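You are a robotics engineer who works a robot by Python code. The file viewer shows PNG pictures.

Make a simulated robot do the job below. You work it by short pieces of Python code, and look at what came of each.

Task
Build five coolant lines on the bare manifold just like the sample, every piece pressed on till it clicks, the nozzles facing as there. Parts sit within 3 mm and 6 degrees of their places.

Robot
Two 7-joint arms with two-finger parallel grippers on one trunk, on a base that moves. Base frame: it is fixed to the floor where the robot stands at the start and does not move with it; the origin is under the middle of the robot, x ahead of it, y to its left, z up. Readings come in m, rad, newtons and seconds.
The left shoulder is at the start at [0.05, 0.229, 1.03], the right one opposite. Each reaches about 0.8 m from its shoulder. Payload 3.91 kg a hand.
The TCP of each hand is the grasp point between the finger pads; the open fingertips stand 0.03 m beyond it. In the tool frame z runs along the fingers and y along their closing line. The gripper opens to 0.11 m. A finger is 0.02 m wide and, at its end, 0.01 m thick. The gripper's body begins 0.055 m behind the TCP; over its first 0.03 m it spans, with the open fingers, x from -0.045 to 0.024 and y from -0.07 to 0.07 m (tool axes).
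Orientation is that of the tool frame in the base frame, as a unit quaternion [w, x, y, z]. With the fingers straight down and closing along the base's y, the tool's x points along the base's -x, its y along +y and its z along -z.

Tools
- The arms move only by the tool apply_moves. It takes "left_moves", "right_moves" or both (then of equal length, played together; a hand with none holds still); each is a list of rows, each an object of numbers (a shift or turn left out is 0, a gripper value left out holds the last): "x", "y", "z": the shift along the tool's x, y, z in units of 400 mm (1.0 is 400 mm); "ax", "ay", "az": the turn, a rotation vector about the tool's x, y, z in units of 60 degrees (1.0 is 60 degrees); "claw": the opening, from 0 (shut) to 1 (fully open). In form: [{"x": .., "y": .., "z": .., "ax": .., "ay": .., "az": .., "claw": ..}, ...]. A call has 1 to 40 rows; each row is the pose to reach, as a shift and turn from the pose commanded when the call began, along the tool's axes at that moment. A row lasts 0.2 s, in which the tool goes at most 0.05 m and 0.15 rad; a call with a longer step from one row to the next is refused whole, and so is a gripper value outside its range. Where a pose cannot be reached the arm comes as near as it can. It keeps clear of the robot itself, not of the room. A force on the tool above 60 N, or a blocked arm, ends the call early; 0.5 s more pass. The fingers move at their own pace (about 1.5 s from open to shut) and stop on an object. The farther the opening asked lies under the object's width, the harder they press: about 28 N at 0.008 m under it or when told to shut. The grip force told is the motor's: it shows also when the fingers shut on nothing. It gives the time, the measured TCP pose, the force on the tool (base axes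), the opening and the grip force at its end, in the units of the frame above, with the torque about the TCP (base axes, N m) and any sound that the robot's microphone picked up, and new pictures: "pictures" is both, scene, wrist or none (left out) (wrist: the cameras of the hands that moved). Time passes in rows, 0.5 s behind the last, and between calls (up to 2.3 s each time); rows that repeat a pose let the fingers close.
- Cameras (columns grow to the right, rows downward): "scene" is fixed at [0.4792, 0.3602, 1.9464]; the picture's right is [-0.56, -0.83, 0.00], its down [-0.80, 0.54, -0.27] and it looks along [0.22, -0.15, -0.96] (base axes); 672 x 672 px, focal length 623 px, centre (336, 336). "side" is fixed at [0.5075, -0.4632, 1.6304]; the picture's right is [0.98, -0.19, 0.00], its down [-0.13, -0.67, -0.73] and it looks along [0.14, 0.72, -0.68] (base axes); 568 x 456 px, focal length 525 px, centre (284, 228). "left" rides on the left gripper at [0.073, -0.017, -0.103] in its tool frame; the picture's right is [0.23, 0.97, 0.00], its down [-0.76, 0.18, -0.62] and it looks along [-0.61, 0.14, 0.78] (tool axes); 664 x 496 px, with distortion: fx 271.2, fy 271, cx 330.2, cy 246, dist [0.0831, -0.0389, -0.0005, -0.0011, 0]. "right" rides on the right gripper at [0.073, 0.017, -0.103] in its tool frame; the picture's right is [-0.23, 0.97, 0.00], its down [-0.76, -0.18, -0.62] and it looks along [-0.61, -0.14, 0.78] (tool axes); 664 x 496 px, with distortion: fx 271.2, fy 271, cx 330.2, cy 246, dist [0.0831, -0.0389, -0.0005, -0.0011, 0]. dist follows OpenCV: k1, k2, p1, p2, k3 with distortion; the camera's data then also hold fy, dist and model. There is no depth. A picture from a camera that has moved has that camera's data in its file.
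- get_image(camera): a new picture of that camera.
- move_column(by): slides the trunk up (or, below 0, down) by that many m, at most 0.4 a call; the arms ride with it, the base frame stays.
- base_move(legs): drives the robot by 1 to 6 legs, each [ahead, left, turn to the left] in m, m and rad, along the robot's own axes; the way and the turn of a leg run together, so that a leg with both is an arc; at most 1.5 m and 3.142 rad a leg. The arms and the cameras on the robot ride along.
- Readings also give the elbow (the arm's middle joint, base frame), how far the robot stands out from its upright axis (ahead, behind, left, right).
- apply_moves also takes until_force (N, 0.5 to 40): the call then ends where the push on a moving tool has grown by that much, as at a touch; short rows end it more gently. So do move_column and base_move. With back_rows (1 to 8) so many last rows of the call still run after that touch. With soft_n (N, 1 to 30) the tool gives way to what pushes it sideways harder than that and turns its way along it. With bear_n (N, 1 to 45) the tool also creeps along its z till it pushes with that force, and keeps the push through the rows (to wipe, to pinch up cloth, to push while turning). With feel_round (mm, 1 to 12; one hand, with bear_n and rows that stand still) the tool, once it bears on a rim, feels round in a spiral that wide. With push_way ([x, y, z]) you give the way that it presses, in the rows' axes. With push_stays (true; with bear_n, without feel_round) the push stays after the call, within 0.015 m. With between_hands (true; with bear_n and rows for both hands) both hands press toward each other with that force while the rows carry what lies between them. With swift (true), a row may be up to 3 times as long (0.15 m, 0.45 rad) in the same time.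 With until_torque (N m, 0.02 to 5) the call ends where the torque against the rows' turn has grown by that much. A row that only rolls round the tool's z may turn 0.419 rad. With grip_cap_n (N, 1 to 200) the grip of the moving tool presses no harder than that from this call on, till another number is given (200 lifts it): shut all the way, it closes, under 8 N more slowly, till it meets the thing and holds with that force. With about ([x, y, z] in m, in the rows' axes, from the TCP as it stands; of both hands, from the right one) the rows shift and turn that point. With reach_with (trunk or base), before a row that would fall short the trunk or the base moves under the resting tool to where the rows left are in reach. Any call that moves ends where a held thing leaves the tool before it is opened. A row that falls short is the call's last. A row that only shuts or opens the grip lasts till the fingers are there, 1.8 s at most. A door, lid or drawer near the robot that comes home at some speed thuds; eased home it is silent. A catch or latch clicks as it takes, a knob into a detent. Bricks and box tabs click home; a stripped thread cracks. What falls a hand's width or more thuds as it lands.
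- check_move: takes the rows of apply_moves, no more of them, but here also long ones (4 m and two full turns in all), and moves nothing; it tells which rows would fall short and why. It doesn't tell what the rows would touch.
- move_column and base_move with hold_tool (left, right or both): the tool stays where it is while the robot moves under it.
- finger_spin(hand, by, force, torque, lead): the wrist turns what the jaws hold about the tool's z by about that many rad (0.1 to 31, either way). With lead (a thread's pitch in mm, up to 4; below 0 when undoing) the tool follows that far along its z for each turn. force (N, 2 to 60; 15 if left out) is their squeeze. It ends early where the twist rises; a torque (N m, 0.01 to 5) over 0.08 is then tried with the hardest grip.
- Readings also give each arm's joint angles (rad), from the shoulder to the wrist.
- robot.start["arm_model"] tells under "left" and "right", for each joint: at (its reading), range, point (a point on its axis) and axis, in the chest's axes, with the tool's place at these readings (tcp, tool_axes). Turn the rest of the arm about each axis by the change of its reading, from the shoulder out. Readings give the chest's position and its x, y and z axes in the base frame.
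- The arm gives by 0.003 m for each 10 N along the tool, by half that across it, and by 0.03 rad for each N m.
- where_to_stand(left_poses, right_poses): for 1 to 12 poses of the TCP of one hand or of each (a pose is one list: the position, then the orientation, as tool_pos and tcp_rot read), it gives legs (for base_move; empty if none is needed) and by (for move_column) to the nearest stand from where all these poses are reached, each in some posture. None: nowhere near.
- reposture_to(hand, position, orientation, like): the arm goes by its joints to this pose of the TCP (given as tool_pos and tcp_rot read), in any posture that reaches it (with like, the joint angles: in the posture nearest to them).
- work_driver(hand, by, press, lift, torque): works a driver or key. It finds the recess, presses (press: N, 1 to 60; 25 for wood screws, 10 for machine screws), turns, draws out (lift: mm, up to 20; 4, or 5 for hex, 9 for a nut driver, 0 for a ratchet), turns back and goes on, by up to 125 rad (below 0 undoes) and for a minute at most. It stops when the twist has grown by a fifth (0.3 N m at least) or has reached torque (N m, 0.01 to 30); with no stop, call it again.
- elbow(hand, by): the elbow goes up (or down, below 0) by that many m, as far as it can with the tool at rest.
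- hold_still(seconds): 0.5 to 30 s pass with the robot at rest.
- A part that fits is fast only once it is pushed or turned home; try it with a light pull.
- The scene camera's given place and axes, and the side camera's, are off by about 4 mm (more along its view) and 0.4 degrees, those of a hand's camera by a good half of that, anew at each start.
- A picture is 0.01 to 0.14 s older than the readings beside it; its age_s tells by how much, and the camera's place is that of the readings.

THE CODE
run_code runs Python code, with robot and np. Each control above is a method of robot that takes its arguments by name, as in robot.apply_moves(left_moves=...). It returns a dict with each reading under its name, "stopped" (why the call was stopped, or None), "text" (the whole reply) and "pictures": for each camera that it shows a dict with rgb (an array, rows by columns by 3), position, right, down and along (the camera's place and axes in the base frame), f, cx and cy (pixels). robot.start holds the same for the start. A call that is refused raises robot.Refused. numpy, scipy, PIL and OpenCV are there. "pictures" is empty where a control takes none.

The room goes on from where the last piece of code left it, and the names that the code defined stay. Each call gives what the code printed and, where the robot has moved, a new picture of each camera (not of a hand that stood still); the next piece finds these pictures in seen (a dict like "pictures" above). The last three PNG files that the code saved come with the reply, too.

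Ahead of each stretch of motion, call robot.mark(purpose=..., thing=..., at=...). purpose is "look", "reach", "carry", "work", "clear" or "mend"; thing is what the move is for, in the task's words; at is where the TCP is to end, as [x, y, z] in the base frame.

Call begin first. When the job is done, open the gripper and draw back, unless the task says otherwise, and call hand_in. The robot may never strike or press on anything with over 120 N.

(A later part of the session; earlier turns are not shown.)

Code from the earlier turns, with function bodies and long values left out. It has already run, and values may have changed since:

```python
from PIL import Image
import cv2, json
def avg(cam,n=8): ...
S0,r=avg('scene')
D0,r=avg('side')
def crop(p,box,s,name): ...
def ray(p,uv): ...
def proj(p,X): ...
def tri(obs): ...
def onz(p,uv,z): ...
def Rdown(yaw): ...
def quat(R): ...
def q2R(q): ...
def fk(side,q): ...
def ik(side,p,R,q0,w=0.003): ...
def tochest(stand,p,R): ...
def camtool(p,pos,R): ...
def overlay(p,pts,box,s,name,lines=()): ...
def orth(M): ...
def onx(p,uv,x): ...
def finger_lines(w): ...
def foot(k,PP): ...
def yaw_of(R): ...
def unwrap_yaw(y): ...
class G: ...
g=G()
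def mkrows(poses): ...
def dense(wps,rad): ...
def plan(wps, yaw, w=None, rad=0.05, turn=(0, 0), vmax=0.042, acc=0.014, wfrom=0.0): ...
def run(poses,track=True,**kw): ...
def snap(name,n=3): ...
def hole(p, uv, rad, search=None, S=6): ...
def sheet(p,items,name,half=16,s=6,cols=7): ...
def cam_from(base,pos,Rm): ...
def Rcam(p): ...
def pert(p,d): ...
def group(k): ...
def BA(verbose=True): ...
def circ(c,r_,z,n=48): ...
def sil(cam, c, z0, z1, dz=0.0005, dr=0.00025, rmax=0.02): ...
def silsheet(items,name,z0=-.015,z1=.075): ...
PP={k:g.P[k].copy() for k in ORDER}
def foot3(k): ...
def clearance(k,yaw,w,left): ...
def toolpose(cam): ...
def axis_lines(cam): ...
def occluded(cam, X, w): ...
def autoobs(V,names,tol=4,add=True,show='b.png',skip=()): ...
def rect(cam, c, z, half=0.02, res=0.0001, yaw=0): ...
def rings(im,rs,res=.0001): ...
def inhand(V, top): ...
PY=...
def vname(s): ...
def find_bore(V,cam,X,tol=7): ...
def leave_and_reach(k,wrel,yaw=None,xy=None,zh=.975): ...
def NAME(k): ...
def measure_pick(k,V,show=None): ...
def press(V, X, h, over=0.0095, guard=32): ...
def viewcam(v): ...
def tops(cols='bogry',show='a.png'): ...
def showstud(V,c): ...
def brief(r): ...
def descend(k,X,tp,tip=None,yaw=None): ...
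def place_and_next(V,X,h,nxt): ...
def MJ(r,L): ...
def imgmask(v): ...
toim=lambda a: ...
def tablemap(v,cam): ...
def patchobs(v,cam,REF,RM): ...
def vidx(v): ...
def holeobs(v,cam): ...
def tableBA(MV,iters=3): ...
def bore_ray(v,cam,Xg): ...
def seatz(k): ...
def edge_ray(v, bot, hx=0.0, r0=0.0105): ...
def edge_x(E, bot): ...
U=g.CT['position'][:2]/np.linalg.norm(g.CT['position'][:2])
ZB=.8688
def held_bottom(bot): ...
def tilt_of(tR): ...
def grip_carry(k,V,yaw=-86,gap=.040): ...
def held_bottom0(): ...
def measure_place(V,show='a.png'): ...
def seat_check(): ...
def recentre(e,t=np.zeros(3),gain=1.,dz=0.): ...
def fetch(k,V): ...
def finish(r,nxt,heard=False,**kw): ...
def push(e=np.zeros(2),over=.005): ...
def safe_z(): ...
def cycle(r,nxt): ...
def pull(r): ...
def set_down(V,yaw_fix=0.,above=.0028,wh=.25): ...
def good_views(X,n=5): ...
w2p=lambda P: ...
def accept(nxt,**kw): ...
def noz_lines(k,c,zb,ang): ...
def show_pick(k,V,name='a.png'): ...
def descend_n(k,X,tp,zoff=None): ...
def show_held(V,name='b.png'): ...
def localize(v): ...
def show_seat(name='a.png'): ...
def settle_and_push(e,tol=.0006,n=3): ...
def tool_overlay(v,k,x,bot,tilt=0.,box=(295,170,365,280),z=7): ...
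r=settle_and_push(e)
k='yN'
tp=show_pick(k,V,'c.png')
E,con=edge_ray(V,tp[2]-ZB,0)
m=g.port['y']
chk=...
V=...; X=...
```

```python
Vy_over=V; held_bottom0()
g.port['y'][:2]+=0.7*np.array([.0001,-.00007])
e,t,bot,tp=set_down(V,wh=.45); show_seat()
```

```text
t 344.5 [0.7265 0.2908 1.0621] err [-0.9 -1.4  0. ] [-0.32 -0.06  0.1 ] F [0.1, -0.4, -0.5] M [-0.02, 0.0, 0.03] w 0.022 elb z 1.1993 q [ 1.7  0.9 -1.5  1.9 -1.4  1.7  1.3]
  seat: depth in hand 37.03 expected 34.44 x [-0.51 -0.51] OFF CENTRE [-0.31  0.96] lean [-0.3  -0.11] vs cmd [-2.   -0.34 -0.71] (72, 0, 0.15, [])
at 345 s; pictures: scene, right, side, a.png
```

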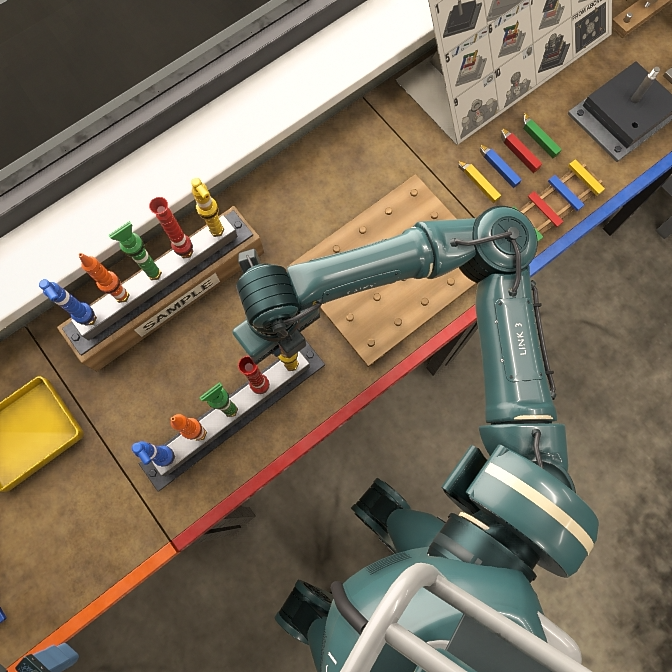

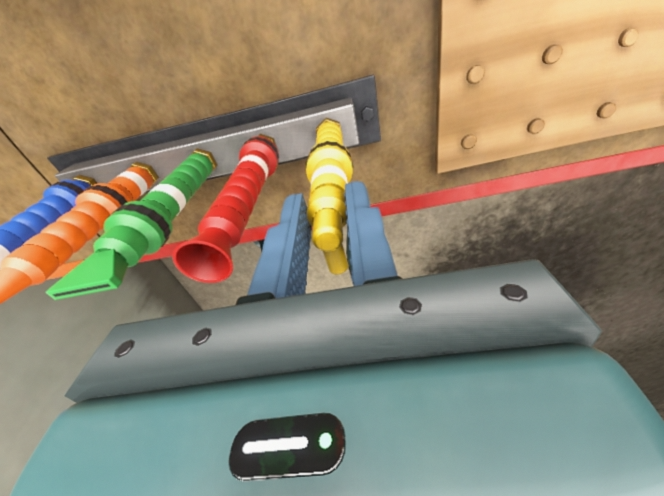

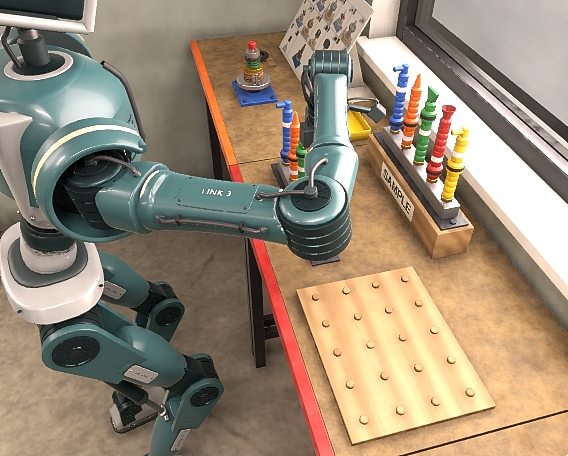

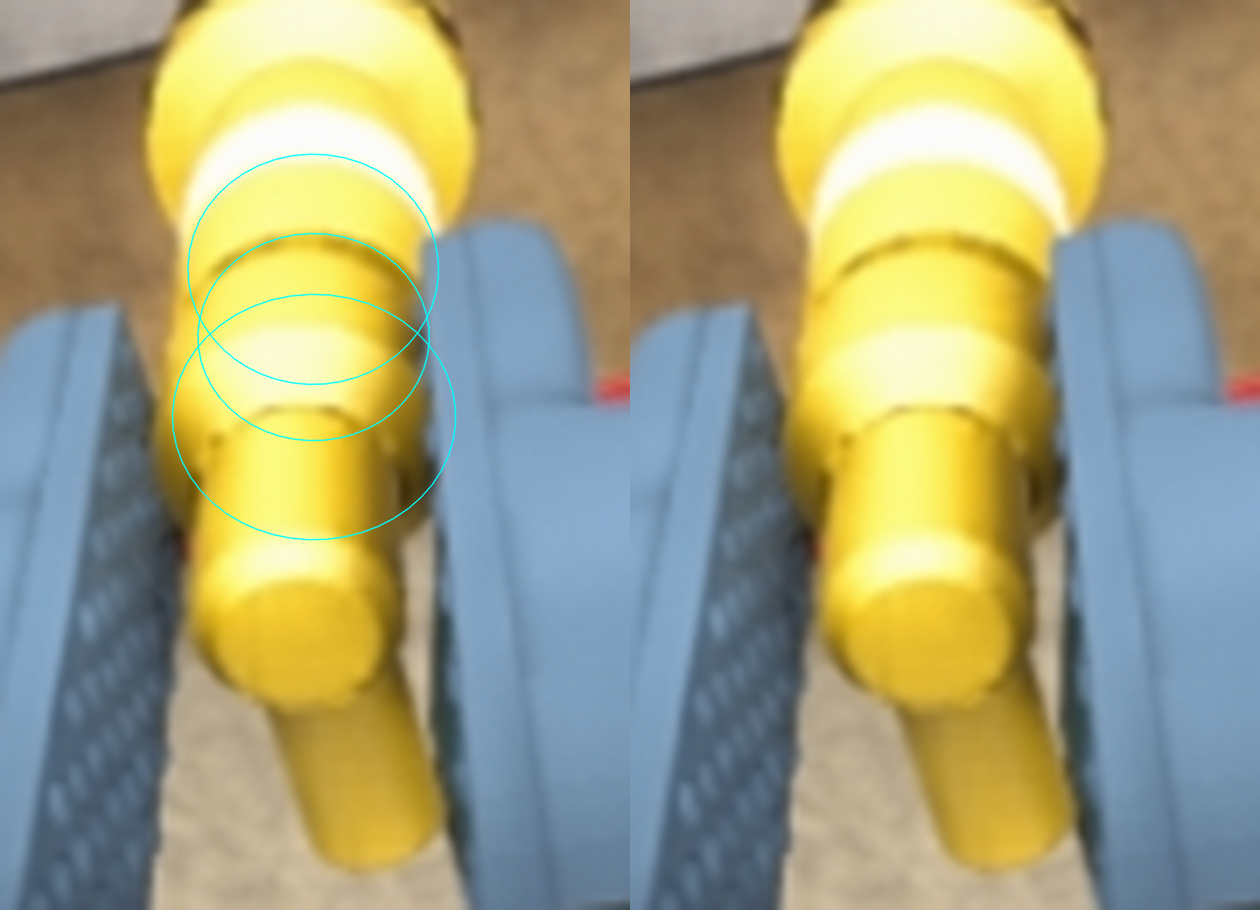

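```python
r=settle_and_push(e)
if r is not None: print('heard' in r['text'], r['stopped'])
else: show_seat()
```

```text
t 345.0 [0.7264 0.2905 1.0617] err [-1.1 -1.1 -0.4] [-0.2  -0.05  0.1 ] F [0.3, 0.3, -1.3] M [0.03, -0.01, 0.0] w 0.022 elb z 1.1993 q [ 1.7  0.9 -1.5  1.9 -1.4  1.7  1.3]
  seat: depth in hand 37.6 expected 34.44 x [-0.51 -0.51] OFF CENTRE [-0.28  0.88] lean [-0.24 -0.09] vs cmd [-1.99  0.09 -0.14] (72, 0, 0.147, [])
t 345.5 [0.7271 0.2905 1.0635] err [-0.5 -0.7  1.4] [-0.2  -0.05  0.1 ] F [0.4, 0.3, 0.0] M [0.0, -0.02, -0.04] w 0.022 elb z 1.2006 q [ 1.7  0.9 -1.5  1.9 -1.4  1.7  1.3]
  seat: depth in hand 38.07 expected 34.44 x [-0.51 -0.51] OFF CENTRE [ 0.15 -0.43] lean [-0.2  -0.08] vs cmd [-1.67 -0.81  0.33] (73, 0, 0.15, [])
t 347.5 [0.7261 0.2896 1.0588] err [-1.4 -1.9  5.8] [-0.2  -0.17  0.1 ] F [-0.2, -0.7, 13.7] M [-0.09, 0.09, 0.0] w 0.022 elb z 1.1985 q [ 1.7  0.9 -1.5  1.9 -1.4  1.7  1.3]
  >> heard: snap
  moment at the manifold joint [0.02 0.06]
True None
at 348 s; pictures: scene, side
```

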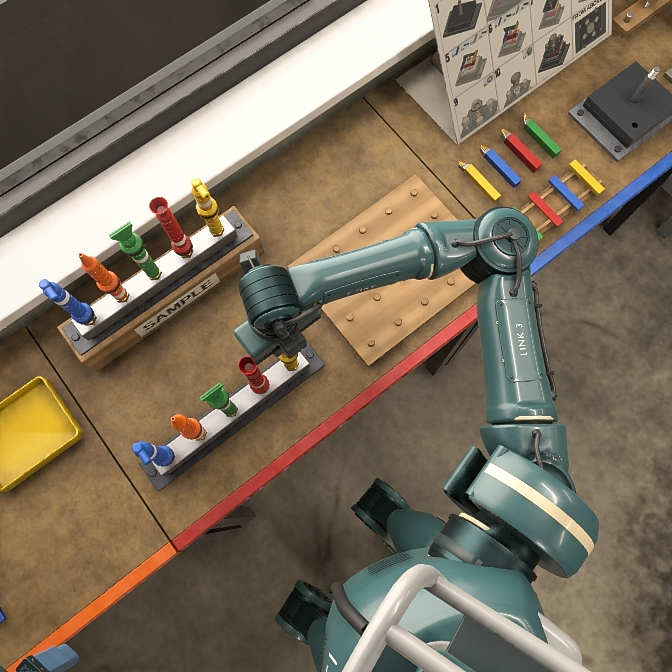

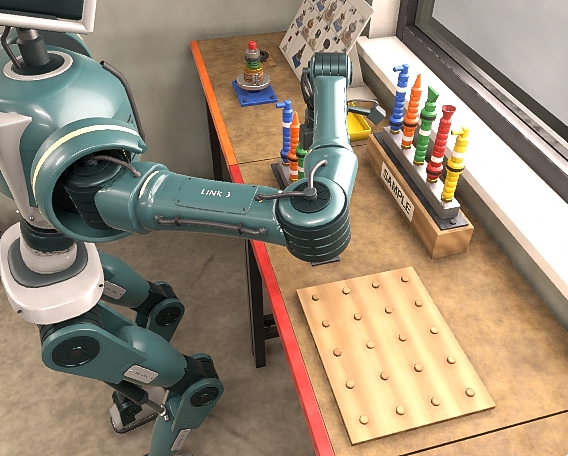

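```python
n0=len(g.log); res=finish(r,None); print(g.done, [l[2]['text'].count('heard') for l in g.log[n0:]])
show_held(g.Vpull)
```

```text
t 348.4 [0.7264 0.2895 1.0589] err [-1.1 -2.  -1.9] [-0.21  0.06  0.1 ] F [-0.3, -0.1, -2.0] M [0.02, 0.03, 0.03] w 0.022 elb z 1.1985 q [ 1.7  0.9 -1.5  1.9 -1.4  1.7  1.3]
rise -0.08 pull -2.0
['bB', 'oW', 'gL', 'rB', 'yL', 'bL', 'oB', 'gW', 'rW', 'yB', 'bW', 'oL', 'gB', 'rL', 'yW', 'bN', 'oN', 'gN', 'rN', 'yN'] [0]
at 348 s; pictures: scene, side, b.png
```

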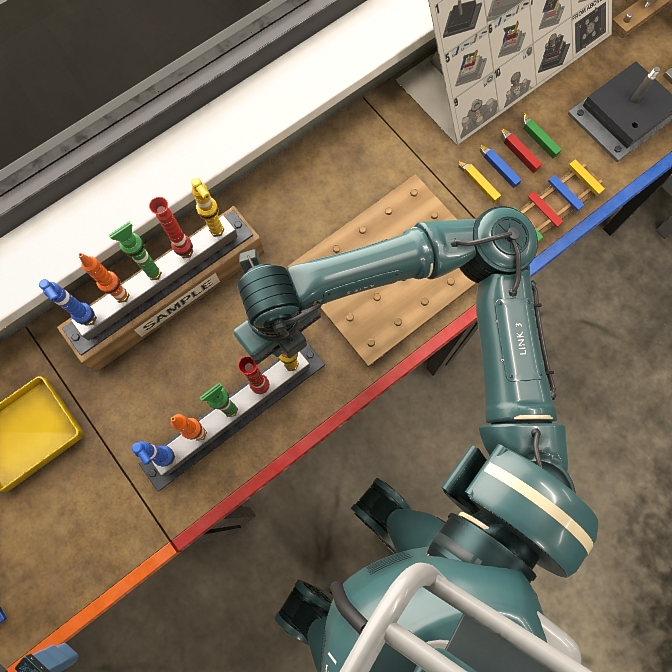

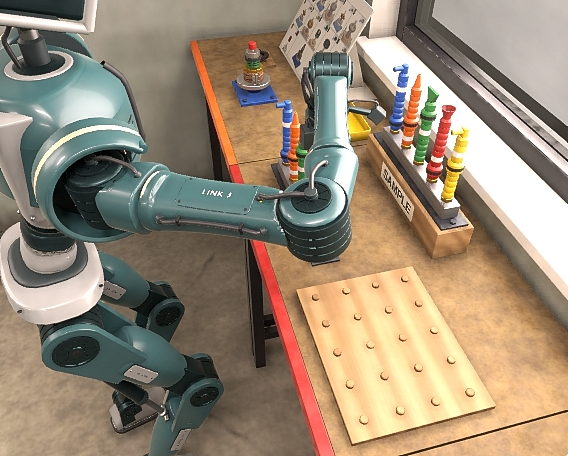

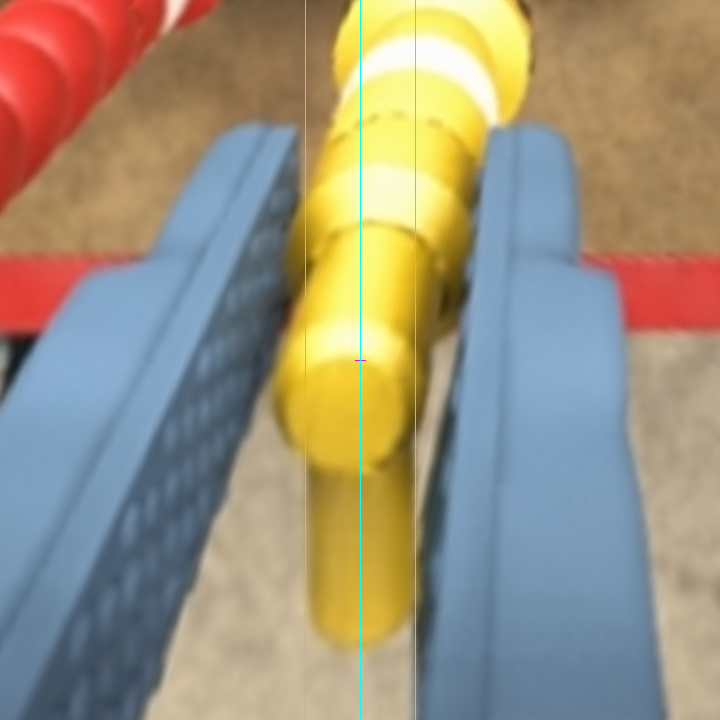

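```python
end=np.array([.74,-.04,1.07]); n0=len(g.log)
robot.mark(purpose="clear",thing="the five finished coolant lines",at=end.tolist())
run([(g.p,g.R,.035)])
up=1.135-g.p[2]
ps=plan([np.r_[g.p[:2],1.135],end],unwrap_yaw(yaw_of(g.R)),w=.11,rad=[(.022,.05)],wfrom=up+.06)
print(len(ps),[tuple(np.round(p[0],3)) for p in ps[:6]])
r=run(ps); print([l[2]['text'].count('heard') for l in g.log[n0:]], r['stopped'])
```

```text
t 349.0 [0.727  0.2905 1.0598] err [-0.5 -1.  -1. ] [-0.21  0.06 -0.25] F [0.3, 0.5, 0.1] M [0.02, 0.0, -0.01] w 0.0347 elb z 1.2007 q [ 1.7  0.9 -1.5  1.9 -1.4  1.7  1.3]
12 [(np.float64(0.727), np.float64(0.291), np.float64(1.071)), (np.float64(0.727), np.float64(0.291), np.float64(1.096)), (np.float64(0.728), np.float64(0.279), np.float64(1.127)), (np.float64(0.73), np.float64(0.237), np.float64(1.124)), (np.float64(0.731), np.float64(0.196), np.float64(1.116)), (np.float64(0.733), np.float64(0.155), np.float64(1.108))]
t 352.0 [ 0.7399 -0.0411  1.0713] err [-0.1 -1.1  1.3] [-0.01  0.23 -0.13] F [0.2, 0.0, 0.3] M [0.04, -0.02, -0.02] w 0.11 elb z 1.1706 q [ 1.7  1.6 -1.4  1.7 -1.5  1.9  0.3]
[0, 0] None
at 352 s; pictures: scene, right, side
```

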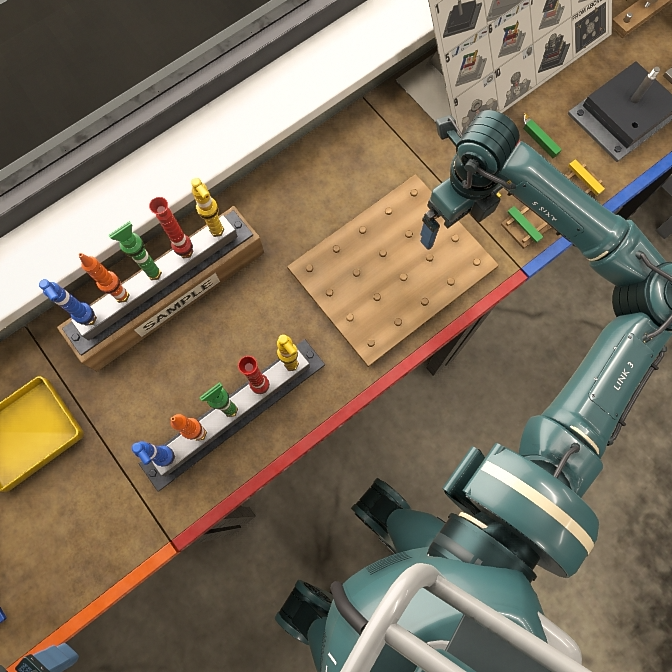

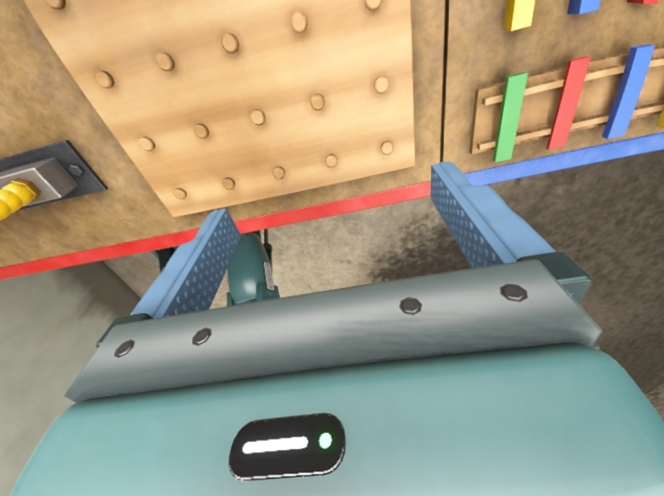

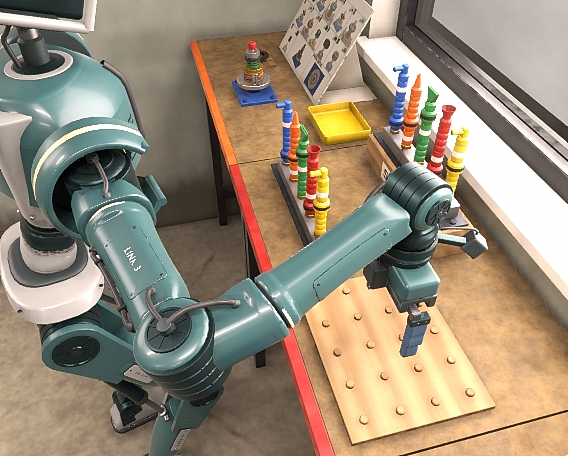

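```python
SF,_=avg('scene',8); DF,_=avg('side',8)
def up_(im,box,z): 
    x0,y0,x1,y1=box; return cv2.resize(np.clip(im[y0:y1,x0:x1],0,255).astype(np.uint8),None,fx=z,fy=z,interpolation=cv2.INTER_CUBIC)
Image.fromarray(up_(DF['rgb'],(262,52,482,252),6)).save('a.png')
Image.fromarray(up_(SF['rgb'],(25,165,335,495),4)).save('b.png')
for p_,R_,r_ in g.log:
    if 'heard' in r_['text'] or r_['stopped']:
        print(round(r_['clock'],1), np.round(r_['right_tool_pos'],3), [l for l in r_['text'].split('\n') if 'heard' in l], r_['stopped'])
```

```text
21.1 [0.708 0.544 0.946] [] stopped in row 9 (right hand): the force on the tool changed by as much as was asked; the commanded pose now lies on the row's line, as far along as the tool got
22.3 [0.708 0.545 0.941] ['heard: snap'] None
38.4 [0.713 0.481 0.94 ] ['heard: snap'] None
40.2 [0.713 0.481 0.94 ] ['heard: pop'] None
54.6 [0.717 0.419 0.95 ] ['heard: snap'] None
65.7 [0.713 0.481 0.939] ['heard: snap'] None
69.1 [0.713 0.48  0.944] ['heard: pop'] None
72.0 [0.712 0.482 0.938] ['heard: snap'] None
85.8 [0.722 0.354 0.941] ['heard: snap'] None
99.0 [0.726 0.29  0.952] ['heard: snap'] None
114.2 [0.707 0.543 0.982] ['heard: snap'] None
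128.8 [0.712 0.483 0.976] ['heard: snap'] None
142.8 [0.715 0.419 0.994] ['heard: snap, pop'] None
162.7 [0.716 0.42  0.954] ['heard: snap'] None
178.0 [0.72  0.355 0.971] ['heard: snap'] None
192.1 [0.726 0.288 0.994] ['heard: snap'] None
206.4 [0.709 0.547 1.026] ['heard: snap'] None
222.8 [0.711 0.481 1.02 ] ['heard: snap'] None
238.1 [0.716 0.418 1.029] ['heard: snap'] None
253.2 [0.72  0.356 1.019] ['heard: snap'] None
268.3 [0.724 0.29  1.027] ['heard: snap'] None
283.6 [0.709 0.546 1.059] ['heard: snap'] None
299.9 [0.712 0.484 1.059] ['heard: snap'] None
316.4 [0.717 0.418 1.062] ['heard: snap'] None
332.4 [0.721 0.353 1.075] ['heard: snap'] None
347.5 [0.726 0.29  1.059] ['heard: snap'] None
at 352 s; pictures: a.png, b.png
```

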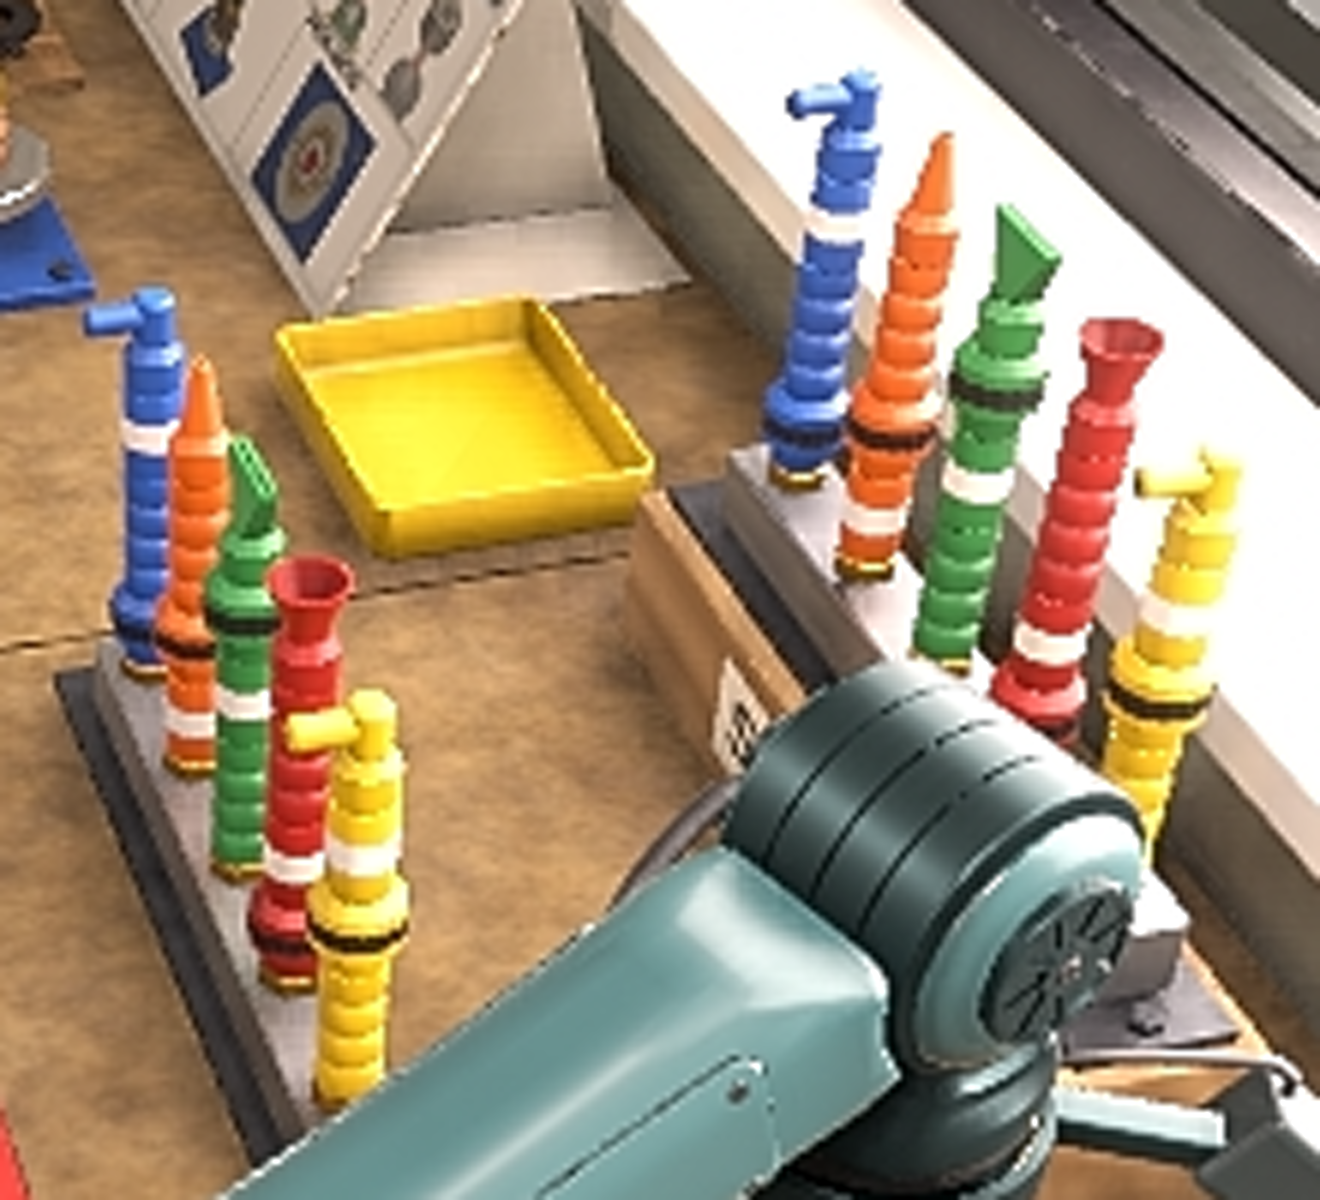

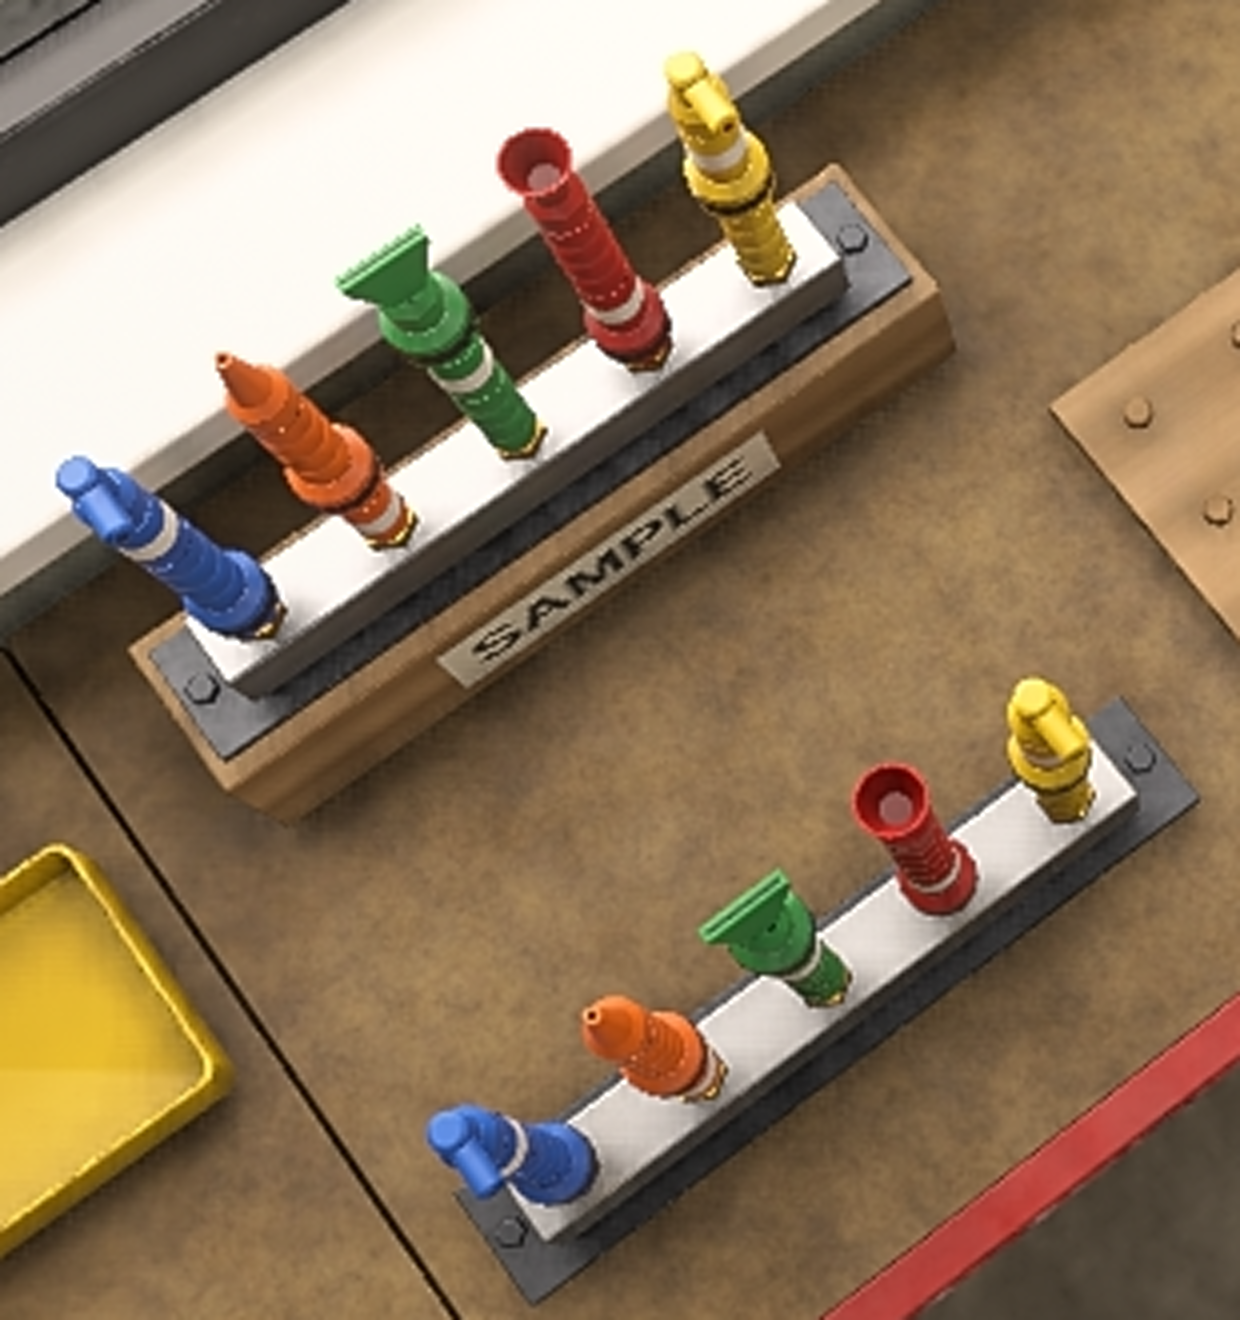

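```python
cs_=dict(g.cams['scene']); cs_['rgb']=SF['rgb']; cd_=dict(g.cams['side']); cd_['rgb']=DF['rgb']
def tri(u1,u2):
    A=[];b=[]
    for cam,u in((cs_,u1),(cd_,u2)):
        d=np.array(cam['along'])+(u[0]-cam['cx'])/cam['f']*np.array(cam['right'])+(u[1]-cam['cy'])/cam['f']*np.array(cam['down']); d/=np.linalg.norm(d)
        M=np.eye(3)-np.outer(d,d); A.append(M); b.append(M@np.array(cam['position']))
    return np.linalg.lstsq(np.vstack(A),np.concatenate(b),rcond=None)[0]
s_=lambda x,y:(25+x/4,165+y/4); d_=lambda x,y:(262+x/6,52+y/6)
built={'b':(s_(447,1128),d_(153,296)),'o':(s_(592,1016),d_(202,358)),'g':(s_(743,907),d_(251,469)),'r':(s_(891,800),d_(311,578)),'y':(s_(1031,697),d_(373,700))}
samp={'b':(s_(76,472),d_(862,78)),'o':(s_(223,358),d_(946,134)),'g':(s_(381,257),d_(1031,232)),'r':(s_(535,162),d_(1122,339)),'y':(s_(684,68),d_(1222,457))}
TB={c:tri(*v) for c,v in built.items()}; TS={c:tri(*v) for c,v in samp.items()}
for c in TB: print(c,'top',TB[c].round(4),'off port mm',((TB[c][:2]-g.port[c][:2])*1000).round(1),'sample-built',((TS[c]-TB[c])*1000).round(1))
rows=[]
for T in(TB,TS):
    row=[]
    for c in 'bgy':
        z=T[c][2]-(.0058 if c!='g' else 0); im=rect(cs_,T[c],z,half=.04,res=.0002,yaw=3.83); im=np.ascontiguousarray(np.clip(im,0,255).astype(np.uint8)); n=im.shape[0]
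        for d in(-30,0,30):
            cv2.line(im,(n//2+d,0),(n//2+d,n),(0,255,255),1) if c!='g' else cv2.line(im,(0,n//2+d),(n,n//2+d),(0,255,255),1)
        row.append(im)
    rows.append(np.concatenate(row,1))
Image.fromarray(np.concatenate(rows,0)).save('a.png')
Image.fromarray(np.concatenate([np.clip(S0['rgb'],0,255).astype(np.uint8),np.clip(SF['rgb'],0,255).astype(np.uint8)],1)).save('b.png')
Image.fromarray(np.concatenate([np.clip(D0['rgb'],0,255).astype(np.uint8),np.clip(DF['rgb'],0,255).astype(np.uint8)],1)).save('c.png')
```

```text
b top [0.7085 0.5456 1.0623] off port mm [ 0.2 -0.2] sample-built [251.8 -18.4  69. ]
o top [0.7124 0.4825 1.072 ] off port mm [-0.1  0.4] sample-built [252.2 -18.7  68. ]
g top [0.7167 0.4192 1.0661] off port mm [-0.1  0.9] sample-built [252.7 -19.1  70.5]
r top [0.7214 0.3548 1.0645] off port mm [0.1 0.3] sample-built [252.1 -18.2  68.2]
y top [0.7262 0.2918 1.0612] off port mm [0.9 1.3] sample-built [251.8 -19.   67.5]
at 352 s; pictures: a.png, b.png, c.png
```

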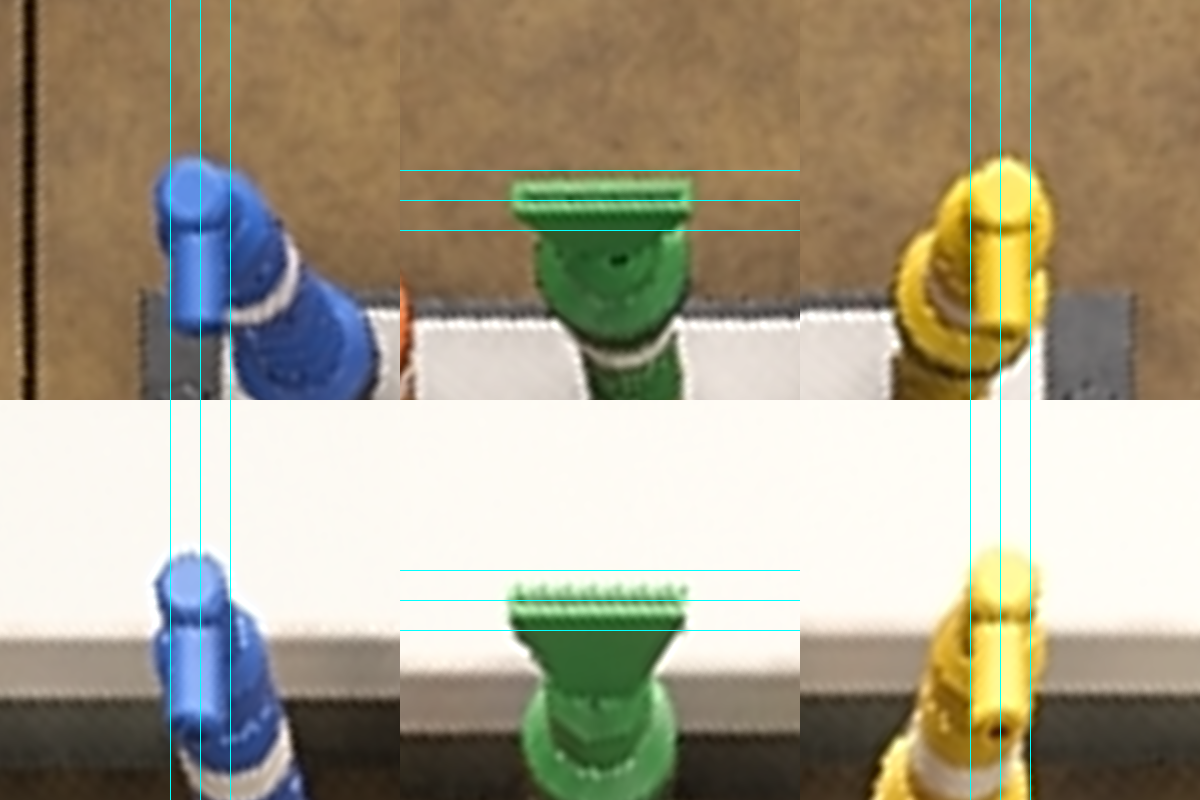

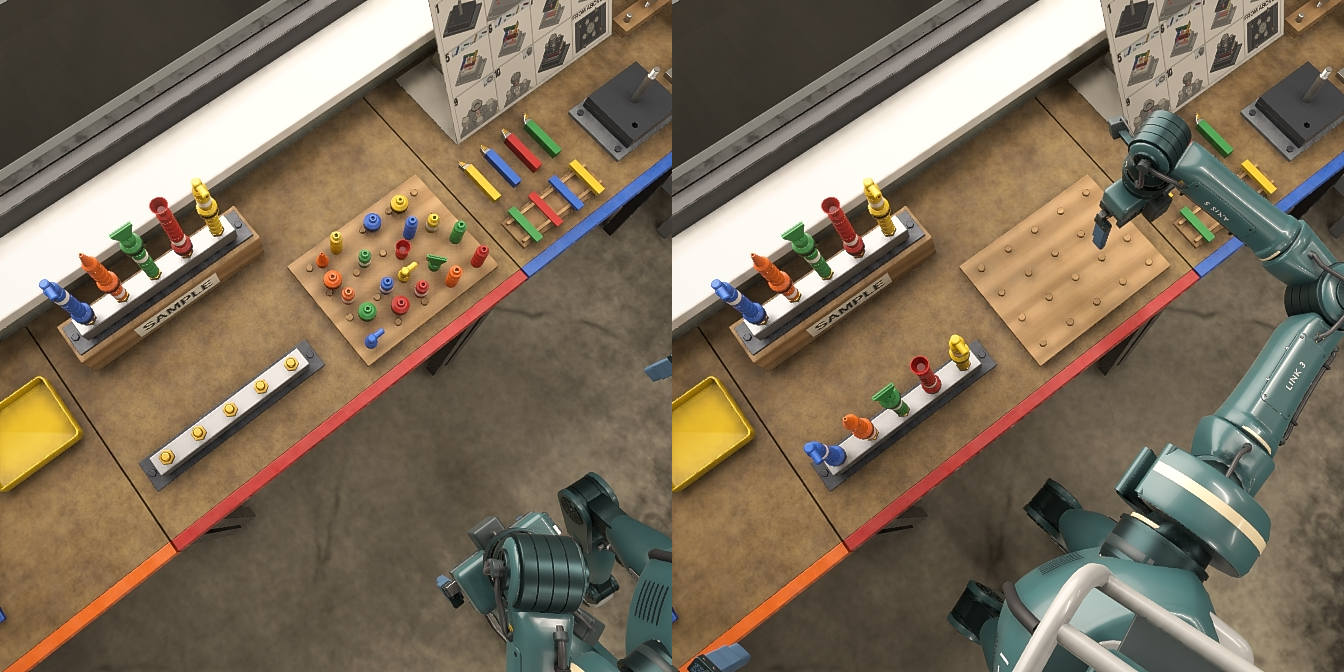

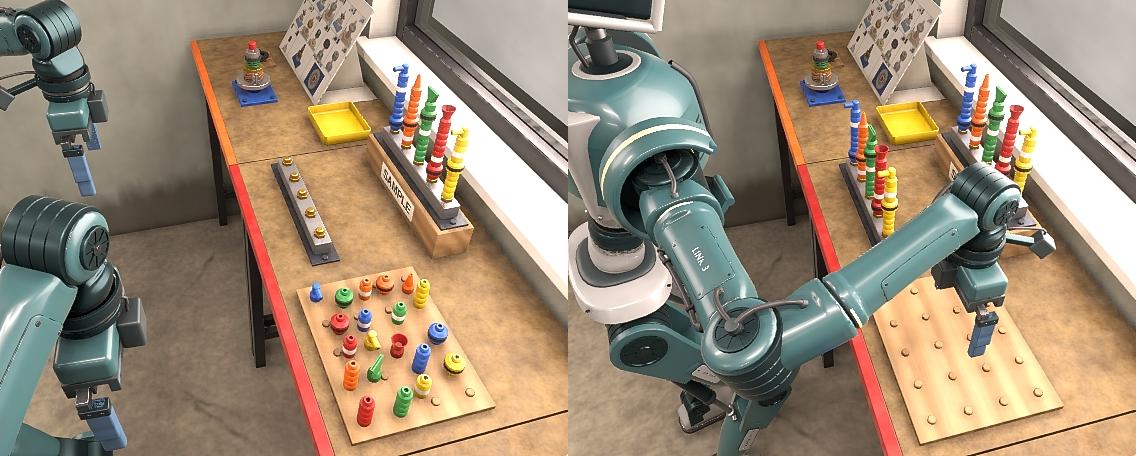

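Request:
hand_in()

```text
Handed in.
```

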